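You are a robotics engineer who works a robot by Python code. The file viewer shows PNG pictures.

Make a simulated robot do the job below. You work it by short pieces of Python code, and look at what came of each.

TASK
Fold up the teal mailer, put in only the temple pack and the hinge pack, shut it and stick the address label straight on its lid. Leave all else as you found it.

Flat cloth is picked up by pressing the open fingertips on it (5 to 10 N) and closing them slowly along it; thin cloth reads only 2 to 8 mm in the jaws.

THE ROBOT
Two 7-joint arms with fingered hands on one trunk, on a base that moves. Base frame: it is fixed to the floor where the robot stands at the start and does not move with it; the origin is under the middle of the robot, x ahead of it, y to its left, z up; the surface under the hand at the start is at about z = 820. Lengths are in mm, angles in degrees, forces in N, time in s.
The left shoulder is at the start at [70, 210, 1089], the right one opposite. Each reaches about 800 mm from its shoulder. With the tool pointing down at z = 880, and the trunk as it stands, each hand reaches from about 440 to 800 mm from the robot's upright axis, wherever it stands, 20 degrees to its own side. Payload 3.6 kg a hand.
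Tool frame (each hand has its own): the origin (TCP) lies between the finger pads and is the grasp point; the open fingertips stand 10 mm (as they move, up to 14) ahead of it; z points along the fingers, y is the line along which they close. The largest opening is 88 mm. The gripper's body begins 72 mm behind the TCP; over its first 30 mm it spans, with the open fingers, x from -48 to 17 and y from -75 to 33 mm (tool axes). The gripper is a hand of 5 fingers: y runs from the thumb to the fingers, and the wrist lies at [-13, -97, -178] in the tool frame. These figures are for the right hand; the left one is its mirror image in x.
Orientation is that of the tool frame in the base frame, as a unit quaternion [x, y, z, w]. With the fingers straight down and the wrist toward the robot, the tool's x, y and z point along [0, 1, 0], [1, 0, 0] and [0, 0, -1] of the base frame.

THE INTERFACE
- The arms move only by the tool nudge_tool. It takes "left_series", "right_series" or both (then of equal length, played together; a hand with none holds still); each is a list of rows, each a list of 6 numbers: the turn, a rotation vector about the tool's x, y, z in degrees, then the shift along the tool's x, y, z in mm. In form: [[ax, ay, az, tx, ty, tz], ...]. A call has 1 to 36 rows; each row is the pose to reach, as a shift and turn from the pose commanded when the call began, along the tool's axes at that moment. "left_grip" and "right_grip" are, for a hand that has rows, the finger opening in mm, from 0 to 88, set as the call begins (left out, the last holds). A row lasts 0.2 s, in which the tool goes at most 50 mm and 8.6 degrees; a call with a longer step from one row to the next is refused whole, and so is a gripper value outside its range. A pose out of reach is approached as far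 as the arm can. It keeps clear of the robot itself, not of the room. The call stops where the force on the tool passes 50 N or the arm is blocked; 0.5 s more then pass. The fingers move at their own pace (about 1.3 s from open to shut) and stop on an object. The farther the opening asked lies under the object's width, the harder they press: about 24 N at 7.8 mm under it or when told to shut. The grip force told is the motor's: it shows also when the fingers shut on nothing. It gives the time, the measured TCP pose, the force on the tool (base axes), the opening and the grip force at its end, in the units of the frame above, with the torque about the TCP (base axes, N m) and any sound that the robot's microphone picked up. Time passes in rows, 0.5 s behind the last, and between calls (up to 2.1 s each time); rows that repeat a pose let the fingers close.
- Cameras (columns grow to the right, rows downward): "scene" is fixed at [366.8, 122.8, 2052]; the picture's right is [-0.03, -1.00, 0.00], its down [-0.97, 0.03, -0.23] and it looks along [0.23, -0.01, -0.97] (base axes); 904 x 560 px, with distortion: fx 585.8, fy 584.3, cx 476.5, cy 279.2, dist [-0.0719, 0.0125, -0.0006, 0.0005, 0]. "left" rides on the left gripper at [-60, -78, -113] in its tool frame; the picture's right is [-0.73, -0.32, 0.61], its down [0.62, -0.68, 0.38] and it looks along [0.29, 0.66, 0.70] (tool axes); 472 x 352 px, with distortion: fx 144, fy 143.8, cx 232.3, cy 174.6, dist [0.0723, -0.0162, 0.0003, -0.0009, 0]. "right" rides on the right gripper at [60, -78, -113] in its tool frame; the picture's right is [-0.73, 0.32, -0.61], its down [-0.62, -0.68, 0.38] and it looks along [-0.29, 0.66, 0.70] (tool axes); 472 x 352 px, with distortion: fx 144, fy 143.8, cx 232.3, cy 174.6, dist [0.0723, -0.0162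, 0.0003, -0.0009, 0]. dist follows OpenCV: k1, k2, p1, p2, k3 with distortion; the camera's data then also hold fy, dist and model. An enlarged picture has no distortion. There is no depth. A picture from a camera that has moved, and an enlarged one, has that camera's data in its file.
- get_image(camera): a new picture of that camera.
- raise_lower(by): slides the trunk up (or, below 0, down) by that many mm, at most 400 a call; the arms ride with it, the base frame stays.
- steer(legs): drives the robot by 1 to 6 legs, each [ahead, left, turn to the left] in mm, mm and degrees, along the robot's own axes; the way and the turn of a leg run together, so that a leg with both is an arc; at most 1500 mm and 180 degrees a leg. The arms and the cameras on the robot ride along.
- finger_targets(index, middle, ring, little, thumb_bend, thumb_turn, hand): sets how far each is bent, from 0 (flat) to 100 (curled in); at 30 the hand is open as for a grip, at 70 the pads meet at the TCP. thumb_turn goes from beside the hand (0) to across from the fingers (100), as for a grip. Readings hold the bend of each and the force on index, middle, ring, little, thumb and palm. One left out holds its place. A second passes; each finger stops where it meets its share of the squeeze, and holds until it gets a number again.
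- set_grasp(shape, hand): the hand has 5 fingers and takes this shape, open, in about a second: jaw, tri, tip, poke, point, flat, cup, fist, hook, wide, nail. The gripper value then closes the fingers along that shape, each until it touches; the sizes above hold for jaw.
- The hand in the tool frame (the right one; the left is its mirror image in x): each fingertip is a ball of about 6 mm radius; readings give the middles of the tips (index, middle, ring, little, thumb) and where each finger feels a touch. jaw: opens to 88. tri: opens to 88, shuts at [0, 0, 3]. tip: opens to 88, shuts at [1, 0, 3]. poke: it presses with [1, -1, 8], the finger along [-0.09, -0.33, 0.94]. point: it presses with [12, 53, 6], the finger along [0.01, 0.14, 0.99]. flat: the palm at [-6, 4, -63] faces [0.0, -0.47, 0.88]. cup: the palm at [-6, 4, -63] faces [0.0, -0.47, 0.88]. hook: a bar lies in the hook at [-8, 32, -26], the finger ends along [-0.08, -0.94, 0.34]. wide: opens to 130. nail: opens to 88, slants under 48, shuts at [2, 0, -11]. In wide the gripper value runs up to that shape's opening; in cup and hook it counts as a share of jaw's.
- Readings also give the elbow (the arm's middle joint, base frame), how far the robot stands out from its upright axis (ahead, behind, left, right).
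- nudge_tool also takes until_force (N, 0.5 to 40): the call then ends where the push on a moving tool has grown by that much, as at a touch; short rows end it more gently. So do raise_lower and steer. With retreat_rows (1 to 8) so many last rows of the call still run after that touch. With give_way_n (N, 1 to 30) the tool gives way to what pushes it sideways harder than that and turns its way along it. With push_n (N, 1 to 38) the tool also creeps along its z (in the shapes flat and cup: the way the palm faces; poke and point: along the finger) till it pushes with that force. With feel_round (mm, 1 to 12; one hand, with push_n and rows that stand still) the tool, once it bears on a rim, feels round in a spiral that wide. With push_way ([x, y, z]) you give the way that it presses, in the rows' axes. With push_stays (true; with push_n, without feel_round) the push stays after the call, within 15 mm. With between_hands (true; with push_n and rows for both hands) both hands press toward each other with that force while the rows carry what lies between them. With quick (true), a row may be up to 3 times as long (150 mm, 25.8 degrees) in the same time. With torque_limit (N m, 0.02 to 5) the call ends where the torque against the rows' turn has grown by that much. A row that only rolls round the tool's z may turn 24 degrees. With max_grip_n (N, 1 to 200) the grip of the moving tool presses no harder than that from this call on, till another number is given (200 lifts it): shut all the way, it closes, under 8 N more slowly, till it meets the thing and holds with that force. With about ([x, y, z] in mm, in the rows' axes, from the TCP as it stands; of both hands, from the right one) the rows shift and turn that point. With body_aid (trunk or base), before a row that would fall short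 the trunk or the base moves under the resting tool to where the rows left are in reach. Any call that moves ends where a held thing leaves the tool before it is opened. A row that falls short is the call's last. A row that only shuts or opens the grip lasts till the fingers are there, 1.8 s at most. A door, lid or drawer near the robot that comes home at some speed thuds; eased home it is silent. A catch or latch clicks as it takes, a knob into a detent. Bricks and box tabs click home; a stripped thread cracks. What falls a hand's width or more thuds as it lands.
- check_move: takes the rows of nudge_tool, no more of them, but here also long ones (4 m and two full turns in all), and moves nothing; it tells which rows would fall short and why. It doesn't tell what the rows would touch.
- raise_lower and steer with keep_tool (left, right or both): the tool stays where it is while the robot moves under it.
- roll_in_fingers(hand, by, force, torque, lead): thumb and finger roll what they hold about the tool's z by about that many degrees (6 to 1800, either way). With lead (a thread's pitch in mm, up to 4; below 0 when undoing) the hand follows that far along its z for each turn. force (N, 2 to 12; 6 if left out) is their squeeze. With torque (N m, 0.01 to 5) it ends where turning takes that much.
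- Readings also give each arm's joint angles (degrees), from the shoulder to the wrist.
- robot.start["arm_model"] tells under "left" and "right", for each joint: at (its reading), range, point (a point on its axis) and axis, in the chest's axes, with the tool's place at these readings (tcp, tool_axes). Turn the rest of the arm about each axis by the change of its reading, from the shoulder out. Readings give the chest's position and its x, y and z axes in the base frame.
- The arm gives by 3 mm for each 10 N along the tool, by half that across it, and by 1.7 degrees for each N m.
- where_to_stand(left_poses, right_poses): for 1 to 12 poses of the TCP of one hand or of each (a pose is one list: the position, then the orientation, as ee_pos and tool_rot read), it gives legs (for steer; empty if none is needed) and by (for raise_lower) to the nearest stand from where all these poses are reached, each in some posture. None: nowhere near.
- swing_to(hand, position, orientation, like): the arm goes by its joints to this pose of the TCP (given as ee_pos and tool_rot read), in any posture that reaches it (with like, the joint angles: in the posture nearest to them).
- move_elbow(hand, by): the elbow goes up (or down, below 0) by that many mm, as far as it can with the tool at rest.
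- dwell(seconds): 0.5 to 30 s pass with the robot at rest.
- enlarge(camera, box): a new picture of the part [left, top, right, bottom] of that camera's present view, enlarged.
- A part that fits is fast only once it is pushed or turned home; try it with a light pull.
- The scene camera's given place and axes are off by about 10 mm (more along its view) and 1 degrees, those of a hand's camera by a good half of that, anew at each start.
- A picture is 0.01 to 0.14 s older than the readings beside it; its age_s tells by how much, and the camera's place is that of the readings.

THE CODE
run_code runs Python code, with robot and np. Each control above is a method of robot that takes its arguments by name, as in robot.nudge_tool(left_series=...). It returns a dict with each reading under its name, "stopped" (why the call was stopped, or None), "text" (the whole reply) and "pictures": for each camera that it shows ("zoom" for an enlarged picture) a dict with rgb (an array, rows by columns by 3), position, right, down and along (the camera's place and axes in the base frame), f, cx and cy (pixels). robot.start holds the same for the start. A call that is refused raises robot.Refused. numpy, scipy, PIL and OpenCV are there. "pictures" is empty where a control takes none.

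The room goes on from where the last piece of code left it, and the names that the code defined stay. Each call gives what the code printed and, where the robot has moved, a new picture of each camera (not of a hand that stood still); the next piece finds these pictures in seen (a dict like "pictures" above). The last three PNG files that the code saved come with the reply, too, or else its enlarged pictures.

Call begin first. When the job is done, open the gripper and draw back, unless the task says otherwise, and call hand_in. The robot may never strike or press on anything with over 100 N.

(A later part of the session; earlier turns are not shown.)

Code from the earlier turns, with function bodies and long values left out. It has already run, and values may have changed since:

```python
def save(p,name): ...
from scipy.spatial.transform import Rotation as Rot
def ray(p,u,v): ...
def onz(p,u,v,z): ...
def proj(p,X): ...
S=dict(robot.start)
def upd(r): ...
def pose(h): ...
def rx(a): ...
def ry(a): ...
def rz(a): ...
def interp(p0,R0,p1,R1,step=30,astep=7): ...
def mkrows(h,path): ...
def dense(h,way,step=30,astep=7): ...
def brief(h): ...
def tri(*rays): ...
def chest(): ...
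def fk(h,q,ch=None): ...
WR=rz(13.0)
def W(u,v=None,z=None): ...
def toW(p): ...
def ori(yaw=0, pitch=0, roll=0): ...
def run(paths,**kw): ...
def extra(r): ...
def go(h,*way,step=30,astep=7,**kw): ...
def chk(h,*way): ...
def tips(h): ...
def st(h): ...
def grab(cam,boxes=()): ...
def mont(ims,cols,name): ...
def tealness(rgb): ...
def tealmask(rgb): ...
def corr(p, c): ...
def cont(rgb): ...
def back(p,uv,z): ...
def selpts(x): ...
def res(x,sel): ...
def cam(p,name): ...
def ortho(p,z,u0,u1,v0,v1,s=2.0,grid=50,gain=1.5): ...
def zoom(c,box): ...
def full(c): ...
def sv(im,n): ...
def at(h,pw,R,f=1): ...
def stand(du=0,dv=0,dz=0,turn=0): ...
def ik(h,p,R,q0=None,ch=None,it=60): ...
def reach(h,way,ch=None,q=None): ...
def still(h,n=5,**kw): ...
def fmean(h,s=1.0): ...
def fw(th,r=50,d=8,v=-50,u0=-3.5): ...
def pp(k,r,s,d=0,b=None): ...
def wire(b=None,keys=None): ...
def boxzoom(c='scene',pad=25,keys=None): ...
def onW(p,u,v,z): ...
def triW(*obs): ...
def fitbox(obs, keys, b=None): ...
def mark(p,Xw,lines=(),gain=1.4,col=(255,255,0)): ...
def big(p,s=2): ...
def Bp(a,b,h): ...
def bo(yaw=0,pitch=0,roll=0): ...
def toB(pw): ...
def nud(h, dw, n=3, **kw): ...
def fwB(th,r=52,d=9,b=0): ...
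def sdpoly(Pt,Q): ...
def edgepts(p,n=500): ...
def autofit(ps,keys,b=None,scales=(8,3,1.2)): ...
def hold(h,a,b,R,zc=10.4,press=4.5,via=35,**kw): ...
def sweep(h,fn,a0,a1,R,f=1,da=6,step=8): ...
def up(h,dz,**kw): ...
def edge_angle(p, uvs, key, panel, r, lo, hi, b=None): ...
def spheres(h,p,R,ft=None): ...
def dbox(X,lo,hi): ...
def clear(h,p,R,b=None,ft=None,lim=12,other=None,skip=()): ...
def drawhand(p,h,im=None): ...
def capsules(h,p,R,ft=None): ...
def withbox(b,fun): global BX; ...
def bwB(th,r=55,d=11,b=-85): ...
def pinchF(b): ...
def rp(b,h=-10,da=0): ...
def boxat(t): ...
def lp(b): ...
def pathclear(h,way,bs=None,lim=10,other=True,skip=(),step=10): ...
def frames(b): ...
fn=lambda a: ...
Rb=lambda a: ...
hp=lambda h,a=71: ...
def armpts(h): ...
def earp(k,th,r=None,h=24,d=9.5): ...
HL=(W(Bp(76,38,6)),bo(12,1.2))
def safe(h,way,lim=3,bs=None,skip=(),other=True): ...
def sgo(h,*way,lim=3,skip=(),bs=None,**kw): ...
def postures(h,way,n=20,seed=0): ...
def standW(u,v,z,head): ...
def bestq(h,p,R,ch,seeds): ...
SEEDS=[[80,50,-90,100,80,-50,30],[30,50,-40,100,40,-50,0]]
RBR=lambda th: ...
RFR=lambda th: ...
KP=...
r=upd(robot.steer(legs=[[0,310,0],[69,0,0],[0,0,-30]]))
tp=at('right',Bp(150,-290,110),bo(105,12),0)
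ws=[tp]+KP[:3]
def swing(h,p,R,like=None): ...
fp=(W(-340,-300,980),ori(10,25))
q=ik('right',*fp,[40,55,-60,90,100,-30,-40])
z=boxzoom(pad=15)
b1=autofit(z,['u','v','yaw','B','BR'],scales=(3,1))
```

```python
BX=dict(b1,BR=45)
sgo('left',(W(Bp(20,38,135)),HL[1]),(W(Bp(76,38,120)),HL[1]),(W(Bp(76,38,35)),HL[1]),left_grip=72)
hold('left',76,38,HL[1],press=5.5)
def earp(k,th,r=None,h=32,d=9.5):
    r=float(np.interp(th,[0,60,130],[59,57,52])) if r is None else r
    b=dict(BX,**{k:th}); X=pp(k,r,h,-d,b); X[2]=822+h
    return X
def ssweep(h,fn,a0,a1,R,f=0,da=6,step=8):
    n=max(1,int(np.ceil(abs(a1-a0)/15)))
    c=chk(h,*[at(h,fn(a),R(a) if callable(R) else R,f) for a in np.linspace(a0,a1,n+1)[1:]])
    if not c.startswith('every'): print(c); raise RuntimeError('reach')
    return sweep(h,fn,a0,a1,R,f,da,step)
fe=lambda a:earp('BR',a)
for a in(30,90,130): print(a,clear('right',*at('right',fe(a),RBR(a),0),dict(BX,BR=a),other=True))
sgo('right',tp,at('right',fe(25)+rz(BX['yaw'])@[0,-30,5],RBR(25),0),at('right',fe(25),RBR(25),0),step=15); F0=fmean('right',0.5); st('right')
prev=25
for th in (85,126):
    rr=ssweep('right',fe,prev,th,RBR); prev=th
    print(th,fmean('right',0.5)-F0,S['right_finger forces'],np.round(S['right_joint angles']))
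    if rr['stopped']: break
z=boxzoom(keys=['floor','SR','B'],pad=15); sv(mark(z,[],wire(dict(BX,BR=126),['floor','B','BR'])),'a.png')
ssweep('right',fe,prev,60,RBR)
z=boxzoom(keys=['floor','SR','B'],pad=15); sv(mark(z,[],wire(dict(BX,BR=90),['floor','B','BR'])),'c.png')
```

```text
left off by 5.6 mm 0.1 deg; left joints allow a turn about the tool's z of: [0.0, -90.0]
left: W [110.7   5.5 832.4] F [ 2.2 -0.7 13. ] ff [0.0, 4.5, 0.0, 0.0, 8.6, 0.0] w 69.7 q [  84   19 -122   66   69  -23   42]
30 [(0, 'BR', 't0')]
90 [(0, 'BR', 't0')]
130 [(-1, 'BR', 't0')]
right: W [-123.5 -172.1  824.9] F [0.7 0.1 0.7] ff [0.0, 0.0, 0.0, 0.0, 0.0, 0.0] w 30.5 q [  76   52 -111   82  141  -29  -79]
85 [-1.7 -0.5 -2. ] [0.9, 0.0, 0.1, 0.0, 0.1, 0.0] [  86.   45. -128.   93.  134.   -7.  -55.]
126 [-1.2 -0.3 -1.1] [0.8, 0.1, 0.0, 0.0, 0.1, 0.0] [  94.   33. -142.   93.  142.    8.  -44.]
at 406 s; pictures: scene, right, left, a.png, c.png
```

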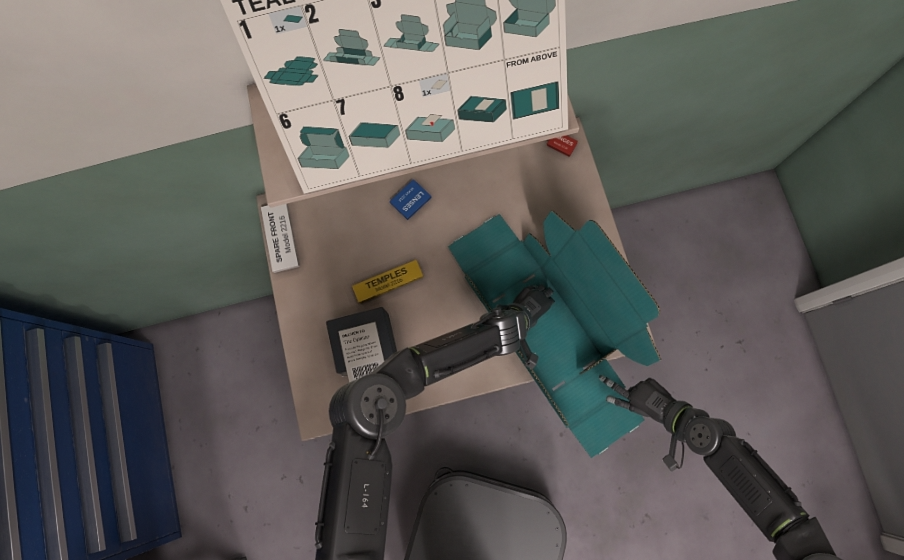

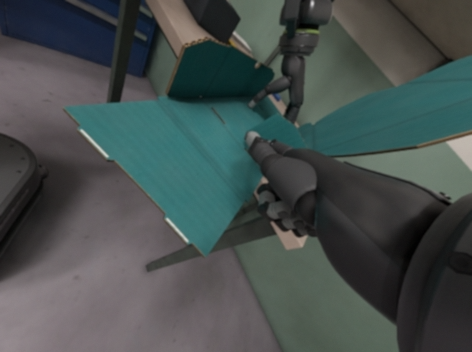

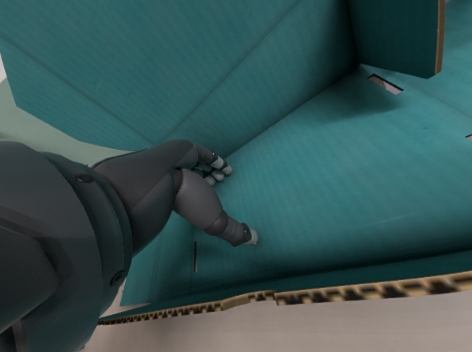

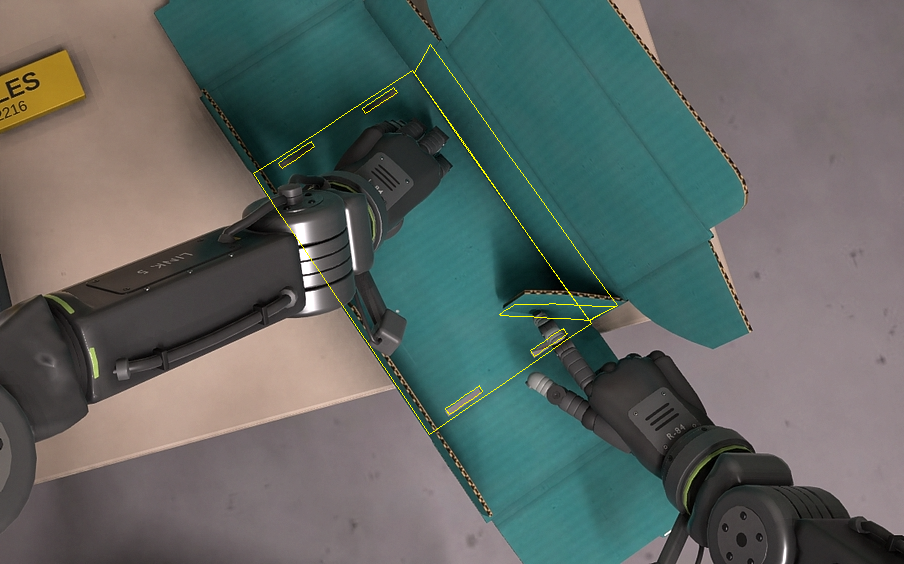

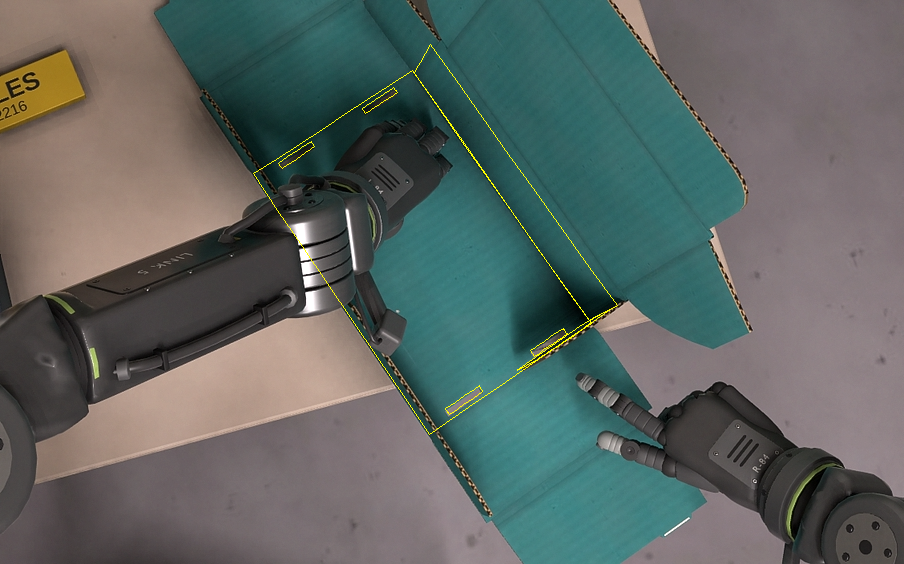

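```python
z=boxzoom(pad=15); BX=autofit(z,['u','v','yaw','B'],dict(BX,BR=88,B=79),scales=(3,1))
fe=lambda a:earp('FR',a)
for a in(0,30,90,130): print(a,clear('right',*at('right',fe(a),RFR(a),0),dict(BX,FR=a),other=True))
sgo('right',at('right',Bp(90,-215,38),bo(95,8),0),at('right',Bp(-22,-215,36),RFR(0),0),at('right',fe(-12),RFR(0),0),step=15); st('right')
prev=-12
for th in (60,127):
    rr=ssweep('right',fe,prev,th,RFR); prev=th
    print(th,S['right_finger forces'],np.round(S['right_joint angles']))
    if rr['stopped']: break
z=boxzoom(keys=['floor','SR','B'],pad=15); sv(mark(z,[],wire(dict(BX,FR=127),['floor','F','FR','B','BR'])),'a.png')
ssweep('right',fe,prev,60,RFR)
z=boxzoom(keys=['floor','SR','B'],pad=15); sv(mark(z,[],wire(dict(BX,FR=90),['floor','F','FR','B','BR'])),'c.png')
```

```text
{'u': 50.4, 'v': 66.7, 'yaw': -71.4, 'B': 78.0} inl 0.58
0 [(-1, 'FR', 't0')]
30 [(-1, 'FR', 't0')]
90 [(0, 'FR', 't0')]
130 [(0, 'FR', 't0')]
right: W [-196.2   13.7  821.4] F [-0.3  1.   0. ] ff [0.0, 0.0, 0.1, 0.0, 0.1, 0.0] w 30.6 q [  9  46 -52 128  13 -53  30]
60 [0.8, 0.1, 0.0, 0.0, 0.1, 0.0] [ 18.  47. -51. 118.  26. -48.  24.]
127 [0.7, 0.0, 0.0, 0.1, 0.1, 0.1] [ 30.  40. -58. 105.  41. -44.   8.]
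at 421 s; pictures: scene, right, a.png, c.png
```

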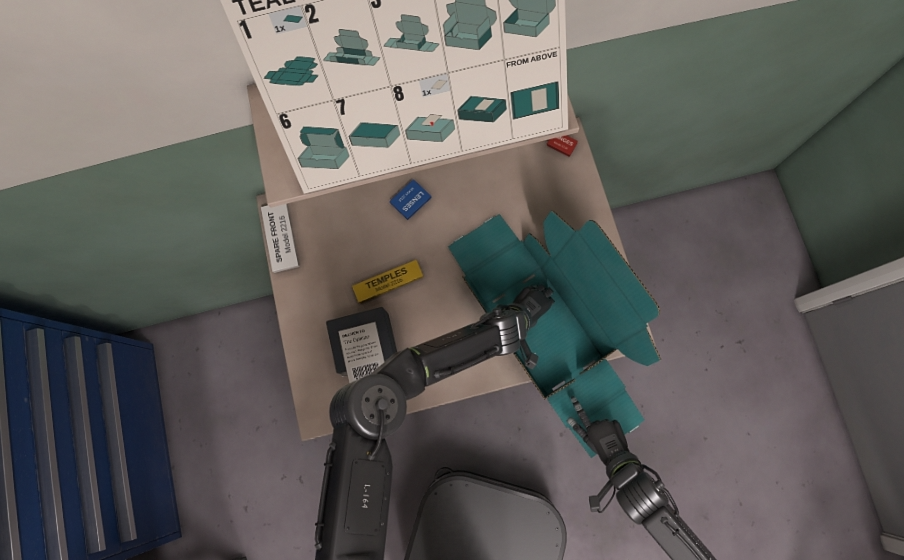

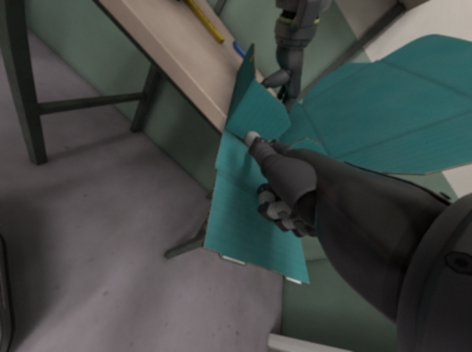

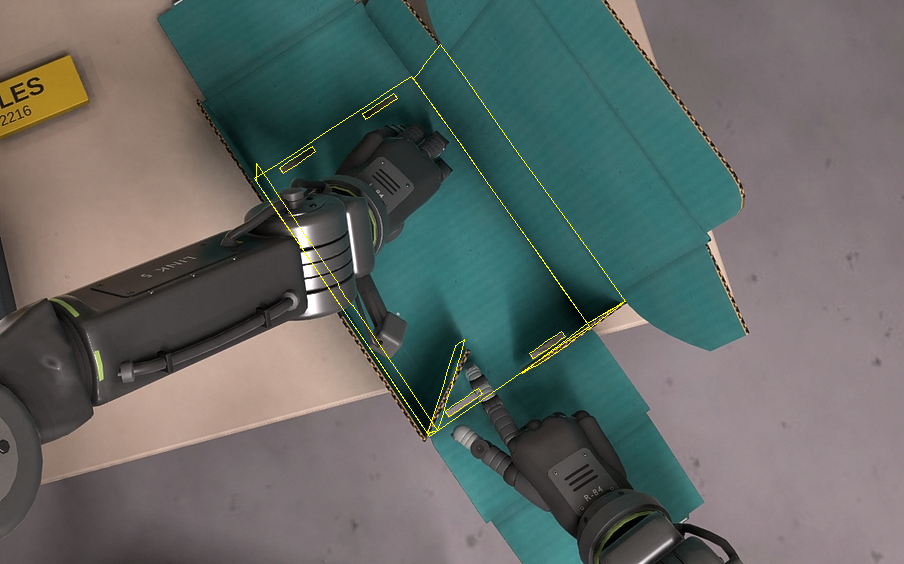

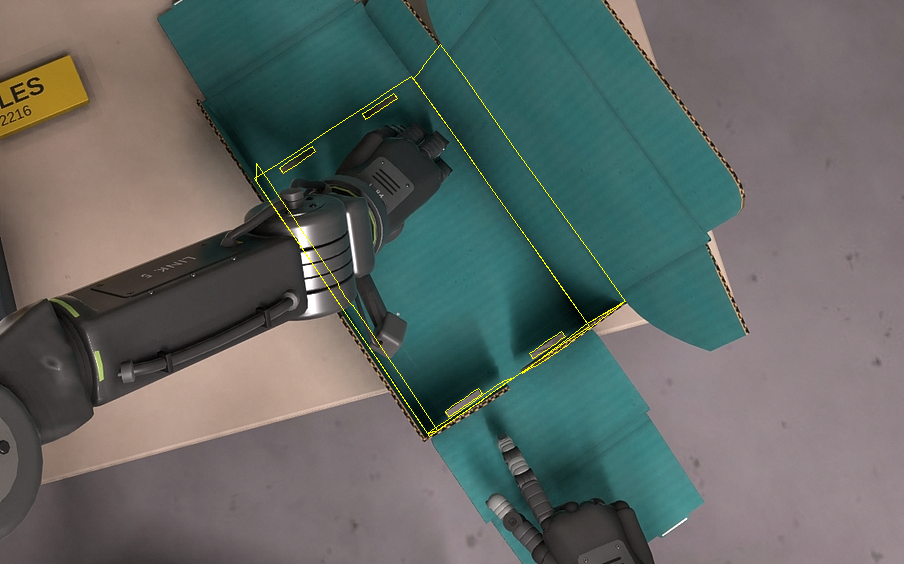

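```python
BX.update(FR=86,F=82)
Rp=bo(82,25)
def ep(a,h): return at('right',Bp(a,-107,h),Rp,0)
print(clear('right',*ep(42,72),dict(BX,F=92),other=True),clear('right',*ep(112,72),dict(BX,B=92),other=True),clear('right',*ep(112,92),other=True))
sgo('right',at('right',Bp(42,-165,45),bo(80,10),0),at('right',Bp(42,-150,95),Rp,0),ep(42,95),step=12)
go('right',ep(42,69),step=3); st('right')
pl=big(full('left'));
go('right',ep(42,95),step=5)
sgo('right',ep(114,95),step=12)
go('right',ep(110,69),step=3); st('right')
z=boxzoom(pad=15); autofit(z,['u','v','yaw','B'],dict(BX,B=90),scales=(3,1))
go('right',ep(110,95),step=5)
sgo('right',at('right',Bp(85,-230,110),bo(88,25),0),bs=dict(BX,B=88))
z=boxzoom(pad=15); BX=autofit(z,['u','v','yaw','B'],dict(BX,B=88,F=89),scales=(3,1)); sv(mark(z,[],wire()),'a.png')
sv(mark(big(zoom('right',[100,20,330,230])),[],wire(keys=['F','FR','B','BR','floor'])),'b.png')
```

```text
[(3, 'FR', 't0')] [(2, 'BR', 't0')] []
right: W [-97.2 -31.9 837.9] F [ 0.2 -2.8  4.5] ff [4.1, 0.0, 0.1, 0.0, 0.1, 0.0] w 31.8 q [ 18  43 -50 110  23 -26  20]
right: W [-78.  -92.3 840.2] F [-0.2 -0.1 -1. ] ff [0.1, 0.0, 0.1, 0.0, 0.0, 0.0] w 32.9 q [ 29  47 -57 101  40 -19  11]
{'u': 50.5, 'v': 66.7, 'yaw': -71.4, 'B': 79.4} inl 0.62
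{'u': 50.3, 'v': 66.6, 'yaw': -71.4, 'B': 80.6} inl 0.7
at 436 s; pictures: scene, right, a.png, b.png
```

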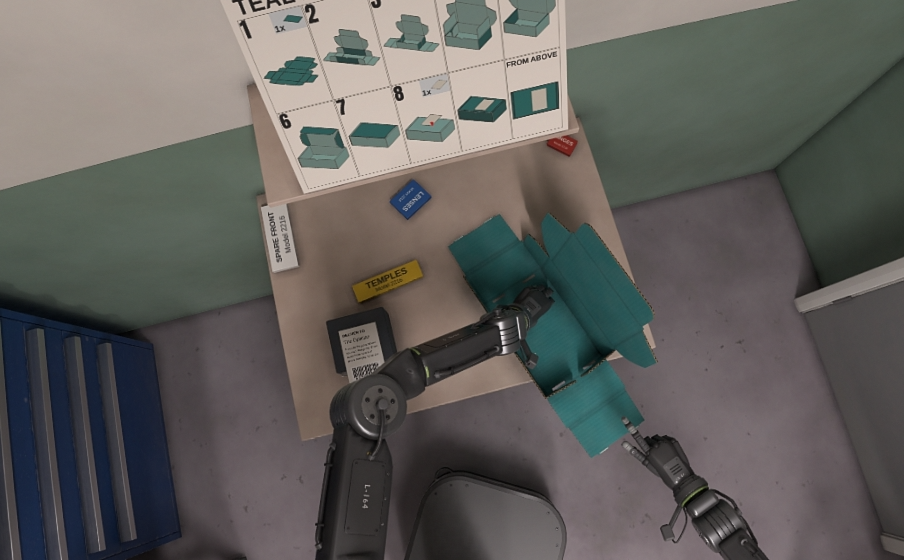

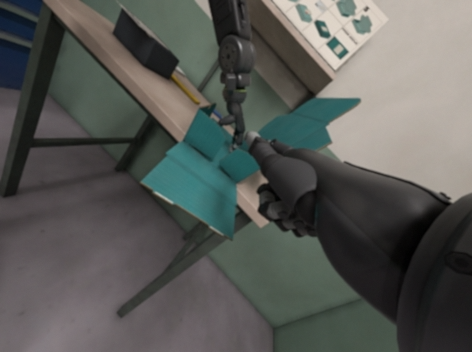

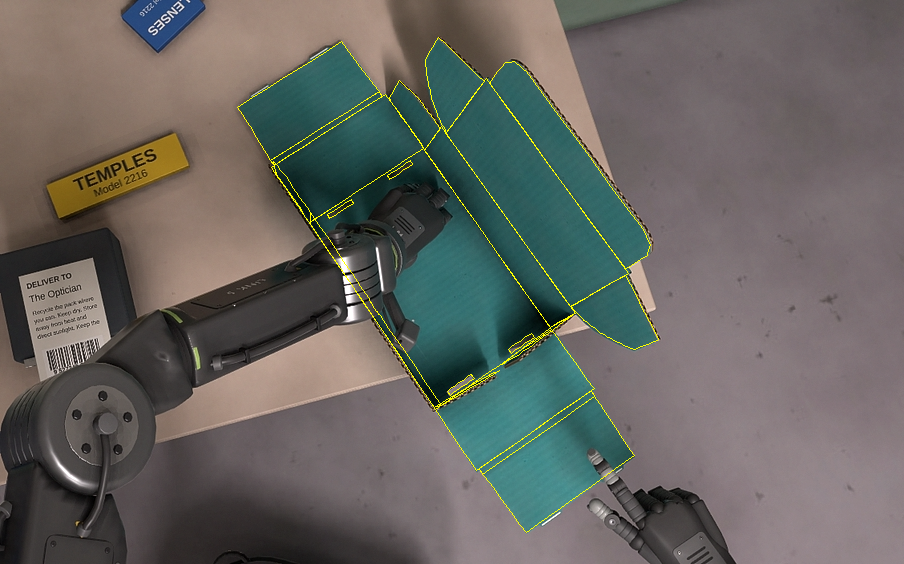

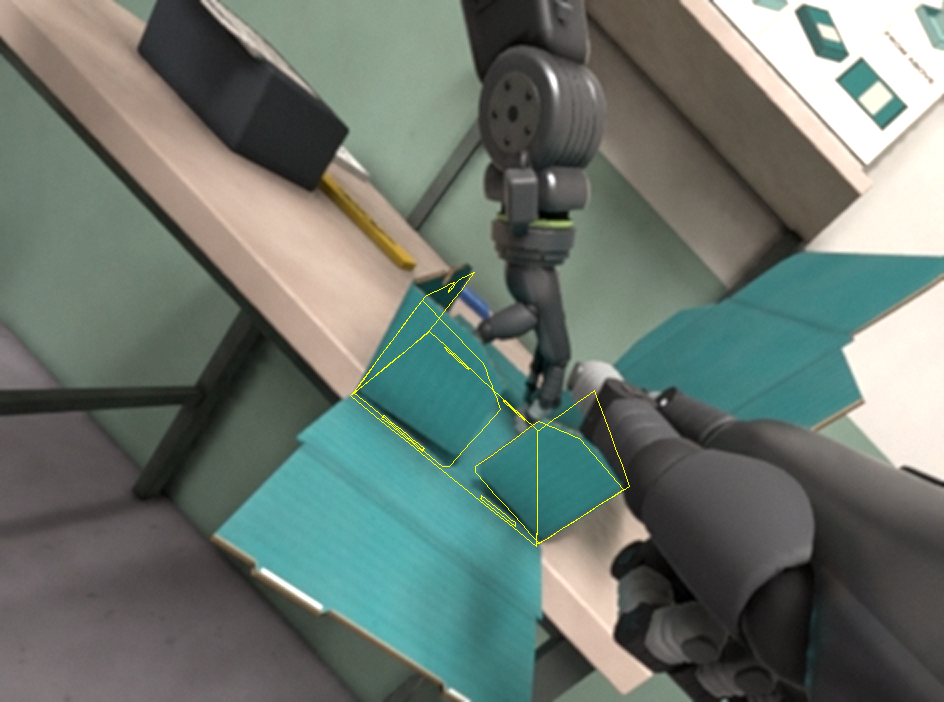

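```python
BX.update(F=86)
sgo('right',at('right',Bp(85,-320,80),bo(88,28),0))
upd(robot.set_grasp(shape='flat',hand='right')); upd(robot.dwell(seconds=2)); print(S['right_fingertips'])
def sidep(k,S_,phi=0,r=56,d=9.5,a=78,split=0.5):
    b=dict(BX,**{'S'+k:S_,'T'+k:phi*split,'I'+k:phi*(1-split)})
    return pp('I'+k,r,a,-d,b),b
RA=lambda s:bo(90,float(np.interp(s,[0,60,90],[33,30,26])))
fa=lambda s:sidep('R',s)[0]
for s in(0,30,60,90): print(s,clear('right',*at('right',fa(s),RA(s),1),sidep('R',s)[1],other=True))
sgo('right',at('right',Bp(78,-320,-25),RA(0),1),at('right',fa(-7),RA(0),1),step=15); st('right'); F0=fmean('right',0.5)
prev=-7
for th in (30,60,86):
    rr=ssweep('right',fa,prev,th,RA,1,da=3,step=10); prev=th
    print(th,fmean('right',0.5)-F0,S['right_finger forces'],np.round(S['right_joint angles']),S['left_finger forces'])
    if rr['stopped']: break
z=boxzoom(keys=['floor','SR','IR','B'],pad=15); sv(mark(z,[],wire(sidep('R',th)[1],['floor','SR','TR','IR'])),'a.png')
sv(mark(big(full('right')),[],wire(sidep('R',th)[1],['floor','SR','TR','IR'])),'b.png')
sv(mark(big(full('left')),[],wire(sidep('R',th)[1],['floor','SR','TR','IR'])),'c.png')
```

```text
[[10.0, 80.3, -20.0], [-9.1, 89.5, -16.6], [-27.6, 81.9, -19.6], [-45.7, 62.9, -30.0], [33.3, 46.7, -39.8]]
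0 [(-4, 'IR', 't1')]
30 [(-1, 'IR', 't1')]
60 [(0, 'IR', 't1')]
90 [(-1, 'IR', 't1')]
right: W [-230.4  -99.9  734.7] F [ 0.8  0.6 -0.1] ff [0.0, 0.0, 0.0, 0.0, 0.1, 0.0] w 80.6 q [ 30  60 -90  91  51  28  -2]
30 [ 0.  -0.7 -0.6] [0.1, 1.0, 0.1, 0.0, 0.0, 0.1] [ 34.  71. -86. 110.  59.  16.  -7.] [0.1, 3.6, 0.0, 0.0, 9.4, 0.1]
60 [-0.8 -1.1 -0.9] [0.1, 0.8, 0.0, 0.1, 0.1, 0.0] [ 10.  64. -44. 118.  73. -10. -23.] [0.1, 3.9, 0.1, 0.0, 9.3, 0.0]
86 [-0.8 -1.3 -0.2] [0.0, 0.7, 0.1, 0.0, 0.1, 0.1] [ 16.  52. -38. 118.  58. -30.  -8.] [0.1, 3.7, 0.0, 0.1, 9.5, 0.0]
at 454 s; pictures: scene, right, a.png, b.png, c.png
```

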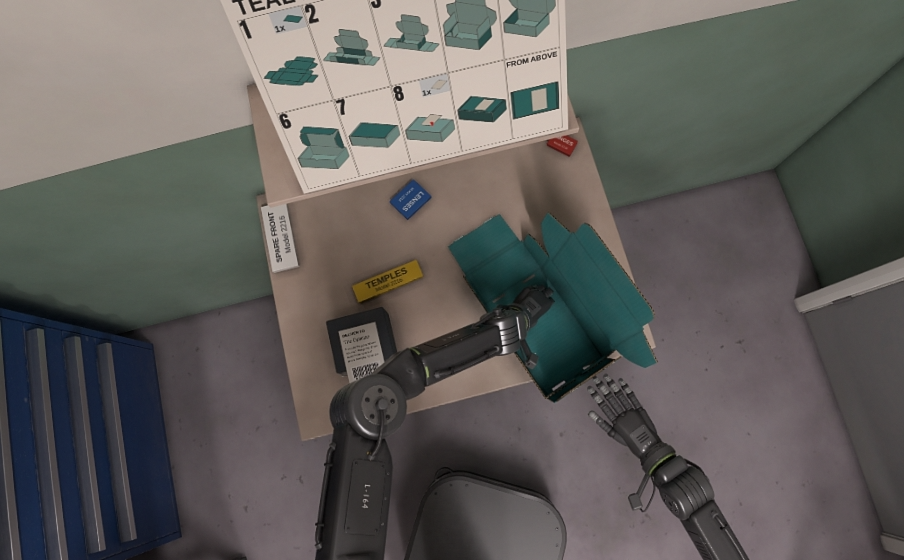

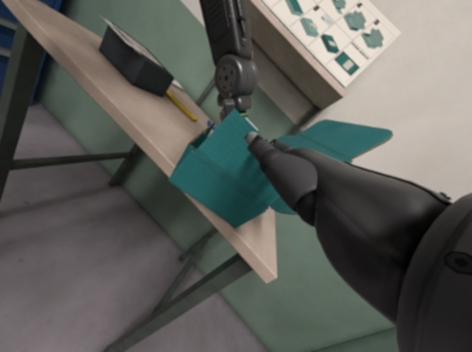

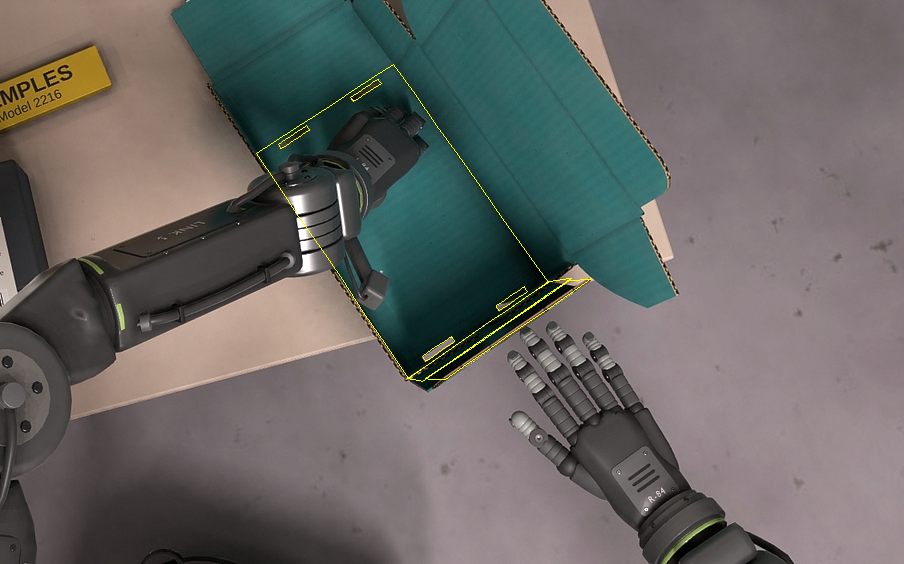

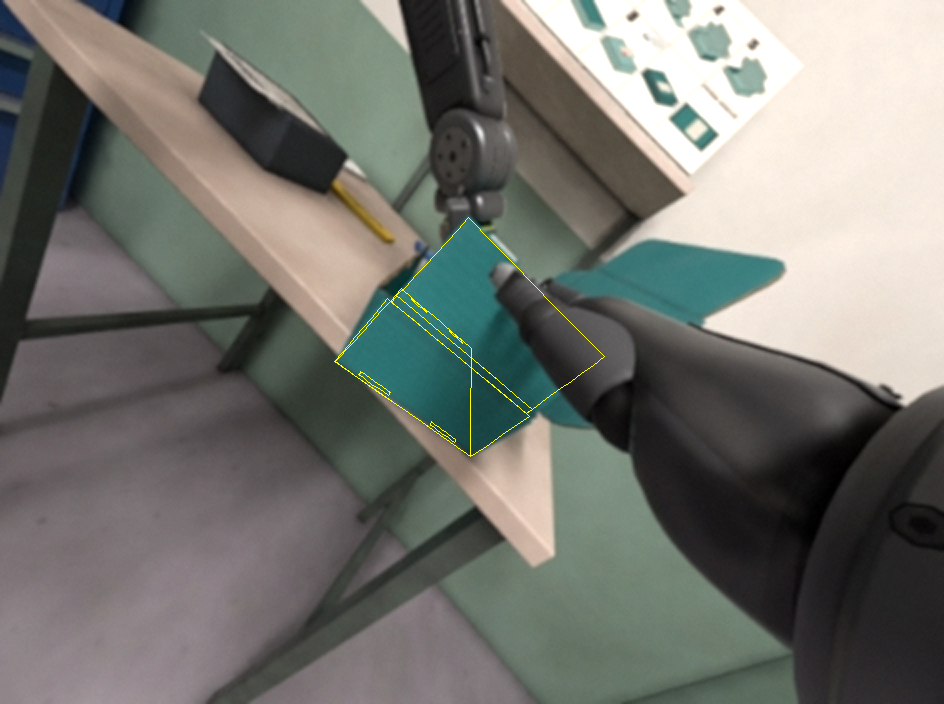

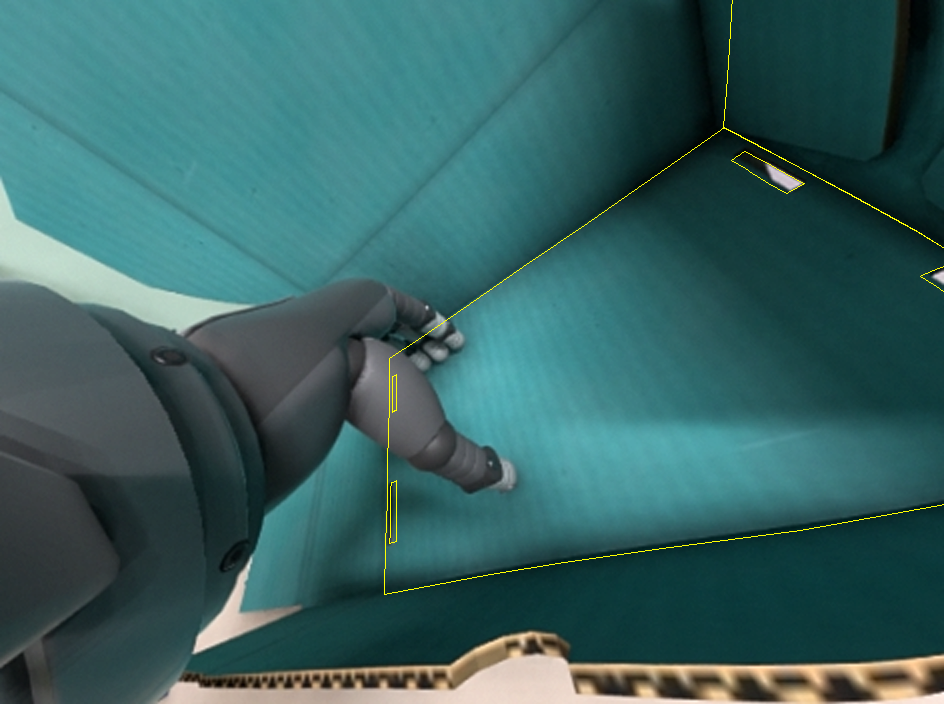

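```python
RB1=lambda ph:bo(90,float(np.interp(ph,[0,50,100],[26,18,2])))
fb=lambda ph:sidep('R',90,ph,r=float(np.interp(ph,[0,90],[56,52])),split=0.6)[0]
for ph in(0,30,60,90,120): 
    b=sidep('R',90,ph,split=0.6)[1]; print(ph,clear('right',*at('right',fb(ph),RB1(ph),1),b,other=True),clear('left',*pose('left'),b,lim=20,skip=('floor','table')))
ssweep('right',fa,86,90,RA,1)
prev=0
for ph in (15,40,70):
    rr=ssweep('right',fb,prev,ph,RB1,1,da=4); prev=ph
    print(ph,fmean('right',0.5)-F0,S['right_finger forces'],np.round(S['right_joint angles']),S['left_finger forces'])
    if rr['stopped'] or max(S['right_finger forces'])>8: break
b=sidep('R',90,ph,split=0.6)[1]
z=boxzoom(keys=['floor','SR','IR','B'],pad=15); sv(mark(z,[],wire(b,['floor','SR','TR','IR'])),'a.png')
sv(mark(big(zoom('right',[140,80,330,260])),[],wire(b,['SR','TR','IR'])),'b.png')
```

```text
0 [(-1, 'IR', 't1')] [(18, 'B', 'f1')]
30 [(0, 'IR', 't1')] [(15, 'IR', 'cam'), (18, 'B', 'f1')]
60 [(-1, 'IR', 't1')] [(-1, 'IR', 'cam'), (18, 'B', 'f1')]
90 [(0, 'IR', 't1')] [(18, 'B', 'f1')]
120 [(-4, 'IR', 'tht'), (-3, 'TR', 'tht'), (3, 'SR', 'tht'), (7, 'FR', 'tht'), (11, 'BR', 'f2')] [(18, 'B', 'f1')]
15 [ 0.2 -1.9  0.8] [0.0, 1.0, 0.1, 0.0, 0.1, 0.1] [ 21.  47. -40. 116.  54. -37.  -6.] [0.1, 3.5, 0.0, 0.0, 9.4, 0.0]
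40 [-0.6 -1.   1.5] [0.1, 1.4, 0.1, 0.0, 0.1, 0.0] [ 25.  42. -42. 113.  51. -44.  -3.] [0.0, 3.4, 0.1, 0.1, 9.3, 0.1]
70 [-0.8 -1.4  1.4] [0.1, 2.0, 0.0, 0.0, 0.0, 0.1] [ 31.  37. -45. 109.  49. -54.  -1.] [0.0, 3.6, 0.1, 0.1, 9.2, 0.0]
at 463 s; pictures: scene, right, a.png, b.png
```

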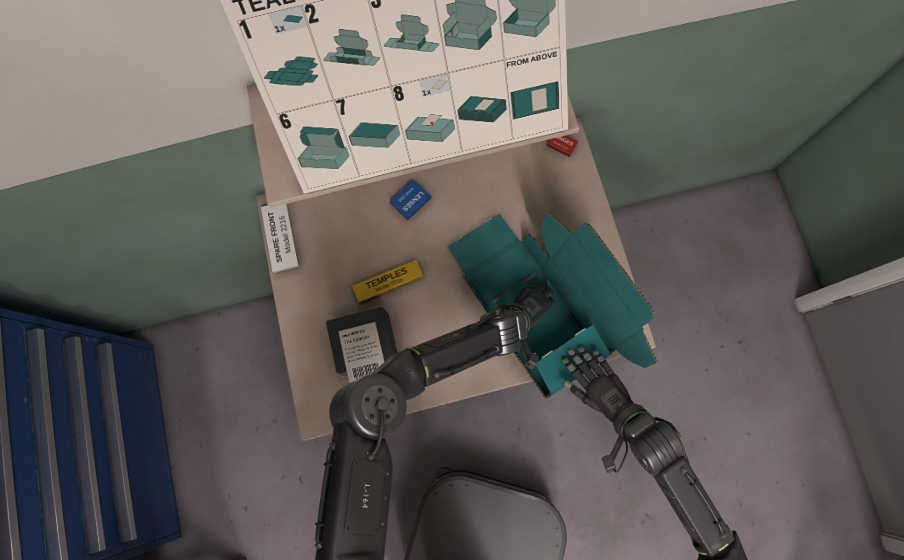

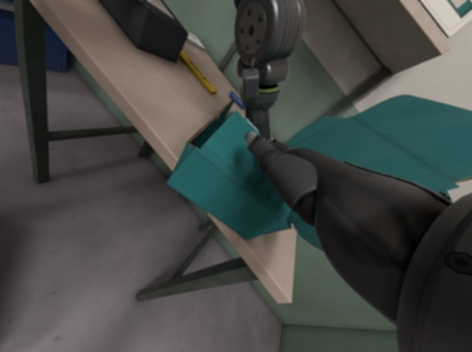

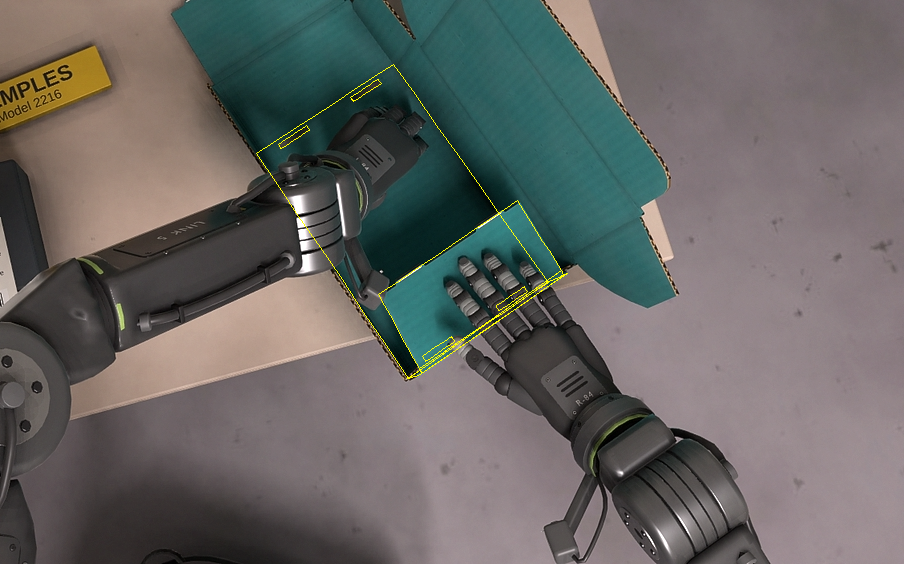

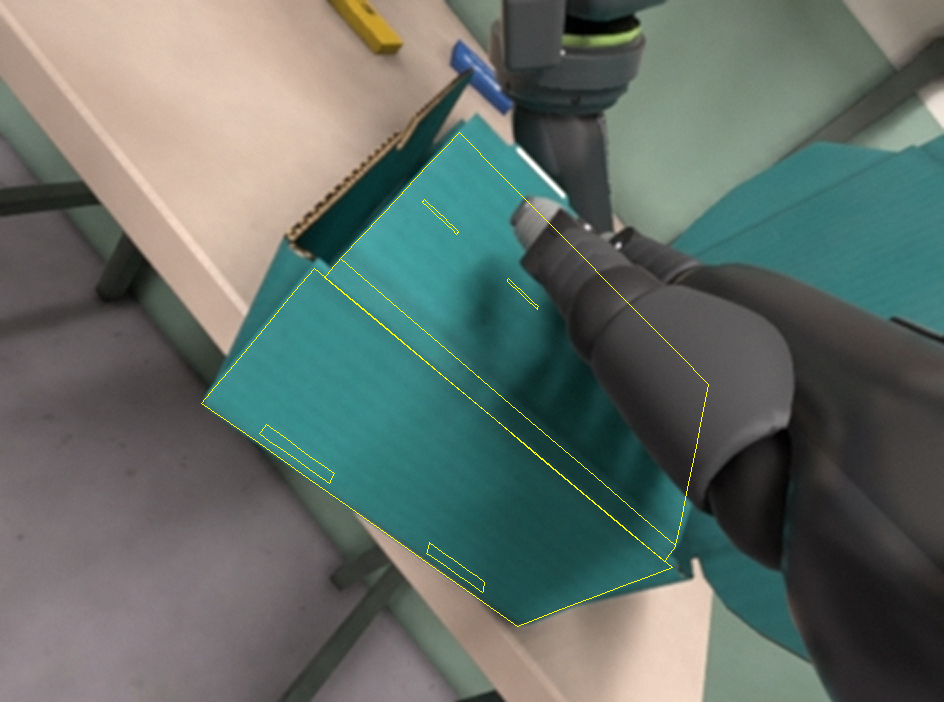

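```python
rr=ssweep('right',fb,70,100,RB1,1,da=4); print(fmean('right',0.5)-F0,S['right_finger forces'],S['left_finger forces'])
up('left',20)
HL=(W(Bp(76,48,6)),bo(-3,1.2))
b=sidep('R',90,60,split=0.6)[1]; print(clear('left',*HL,b,lim=30))
hold('left',76,48,HL[1],press=5.5,via=30)
b=sidep('R',90,100,split=0.6)[1]
z=boxzoom(keys=['floor','SR','IR','B'],pad=15); sv(mark(z,[],wire(b,['floor','SR','TR','IR'])),'a.png')
sv(mark(big(zoom('right',[140,80,330,260])),[],wire(b,['SR','TR','IR'])),'b.png')
```

```text
[0.7 0.5 1.9] [0.0, 2.1, 0.0, 0.1, 0.0, 0.0] [0.0, 3.3, 0.0, 0.1, 9.5, 0.0]
STOPPED: stopped in row 2 (left hand): the held thing left the tool; the commanded pose is now the measured one
[(-6, 'floor', 'tht'), (-4, 'table', 'tht'), (15, 'B', 'f1'), (25, 'F', 'tht')]
left: W [120.4   8.  831.4] F [ 2.2 -0.2  9.1] ff [0.0, 2.3, 0.1, 0.0, 6.2, 0.1] w 70.7 q [  78   21 -111   59   98  -24   -8]
at 471 s; pictures: scene, right, left, a.png, b.png
```

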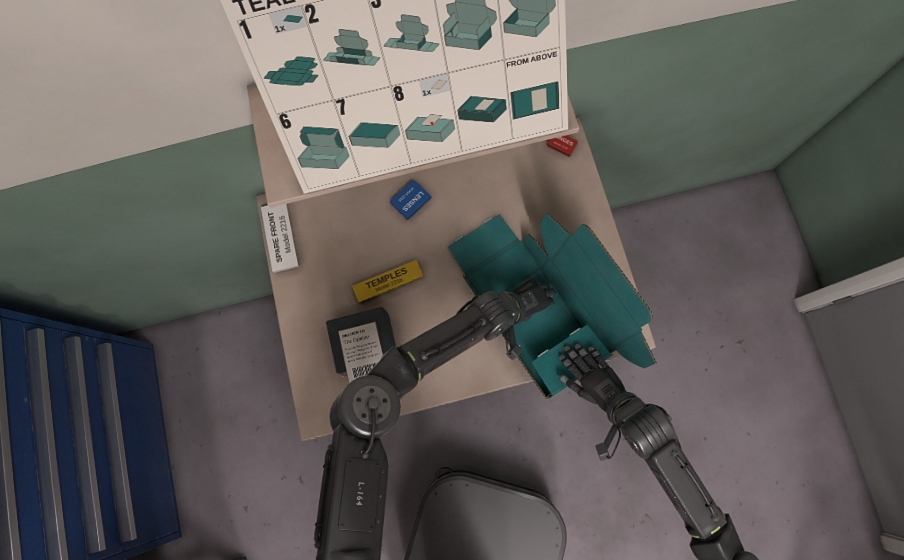

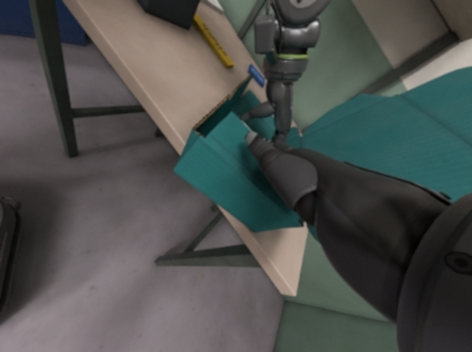

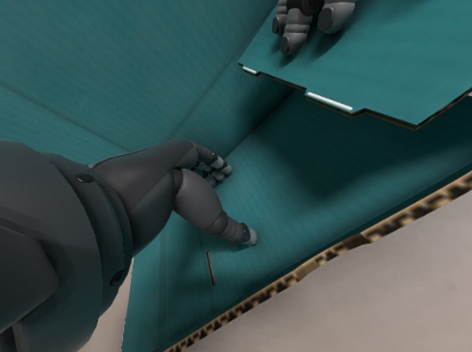

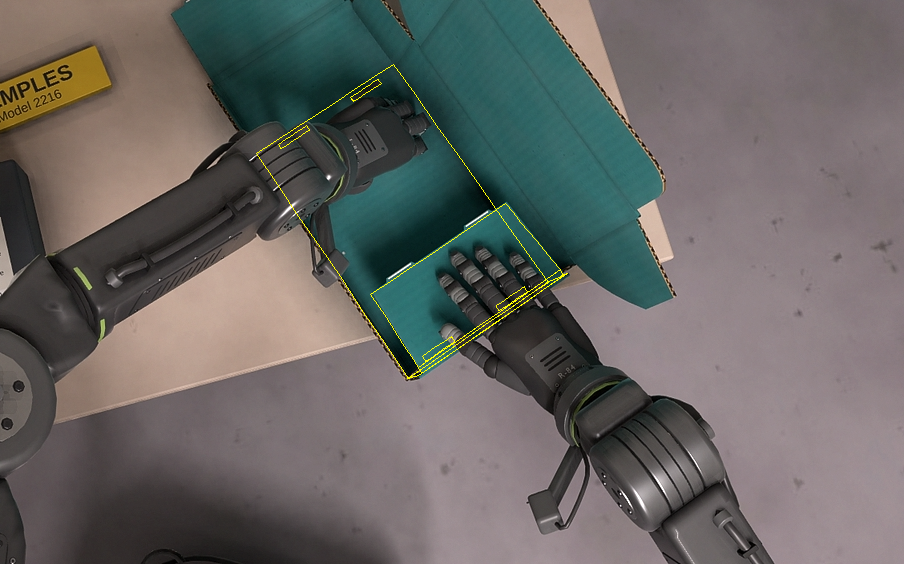

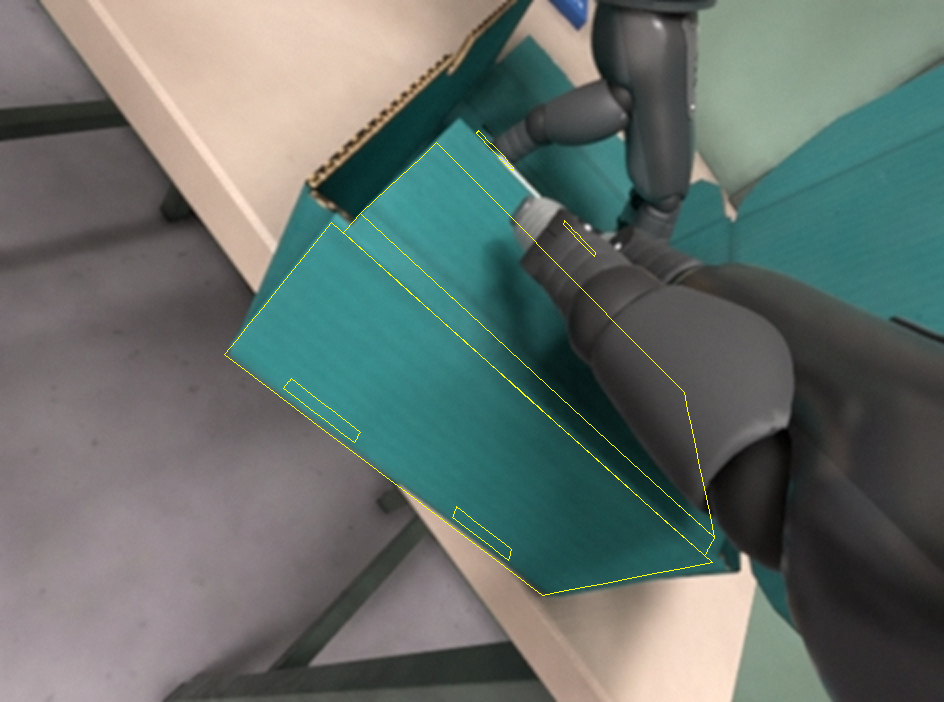

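```python
ssweep('right',fb,100,0,RB1,1,da=6); print(S['right_finger forces'])
ssweep('right',fa,90,62,RA,1,da=4); print(S['right_finger forces'])
go('right',at('right',Bp(78,-235,125),RA(60),1),step=15)
upd(robot.set_grasp(shape='jaw',hand='right')); upd(robot.dwell(seconds=1.5)); print(S['right_fingertips'])
z=boxzoom(keys=['floor','SR','IR','B'],pad=15); pr=zoom('right',[60,0,300,220]); pl=full('left')
b=autofit([z,pr],['SR','TR','IR'],dict(BX,SR=60,TR=30,IR=20),scales=(8,3,1))
sv(mark(z,[],wire(b,['floor','SR','TR','IR'])),'a.png'); sv(mark(big(pr),[],wire(b,['SR','TR','IR'])),'b.png');sv(mark(big(pl),[],wire(b,['SR','TR','IR'])),'c.png')
```

```text
[0.1, 0.1, 0.1, 0.1, 0.1, 0.0]
[0.0, 0.0, 0.1, 0.0, 0.2, 0.0]
[[5.5, 50.1, 1.8], [-8.8, 50.3, 3.0], [-23.3, 50.5, 0.2], [-35.9, 47.2, -14.9], [0.6, -50.7, 1.1]]
{'SR': 67.8, 'TR': 60.4, 'IR': -1.2} inl 0.43
at 482 s; pictures: scene, right, a.png, b.png, c.png
```

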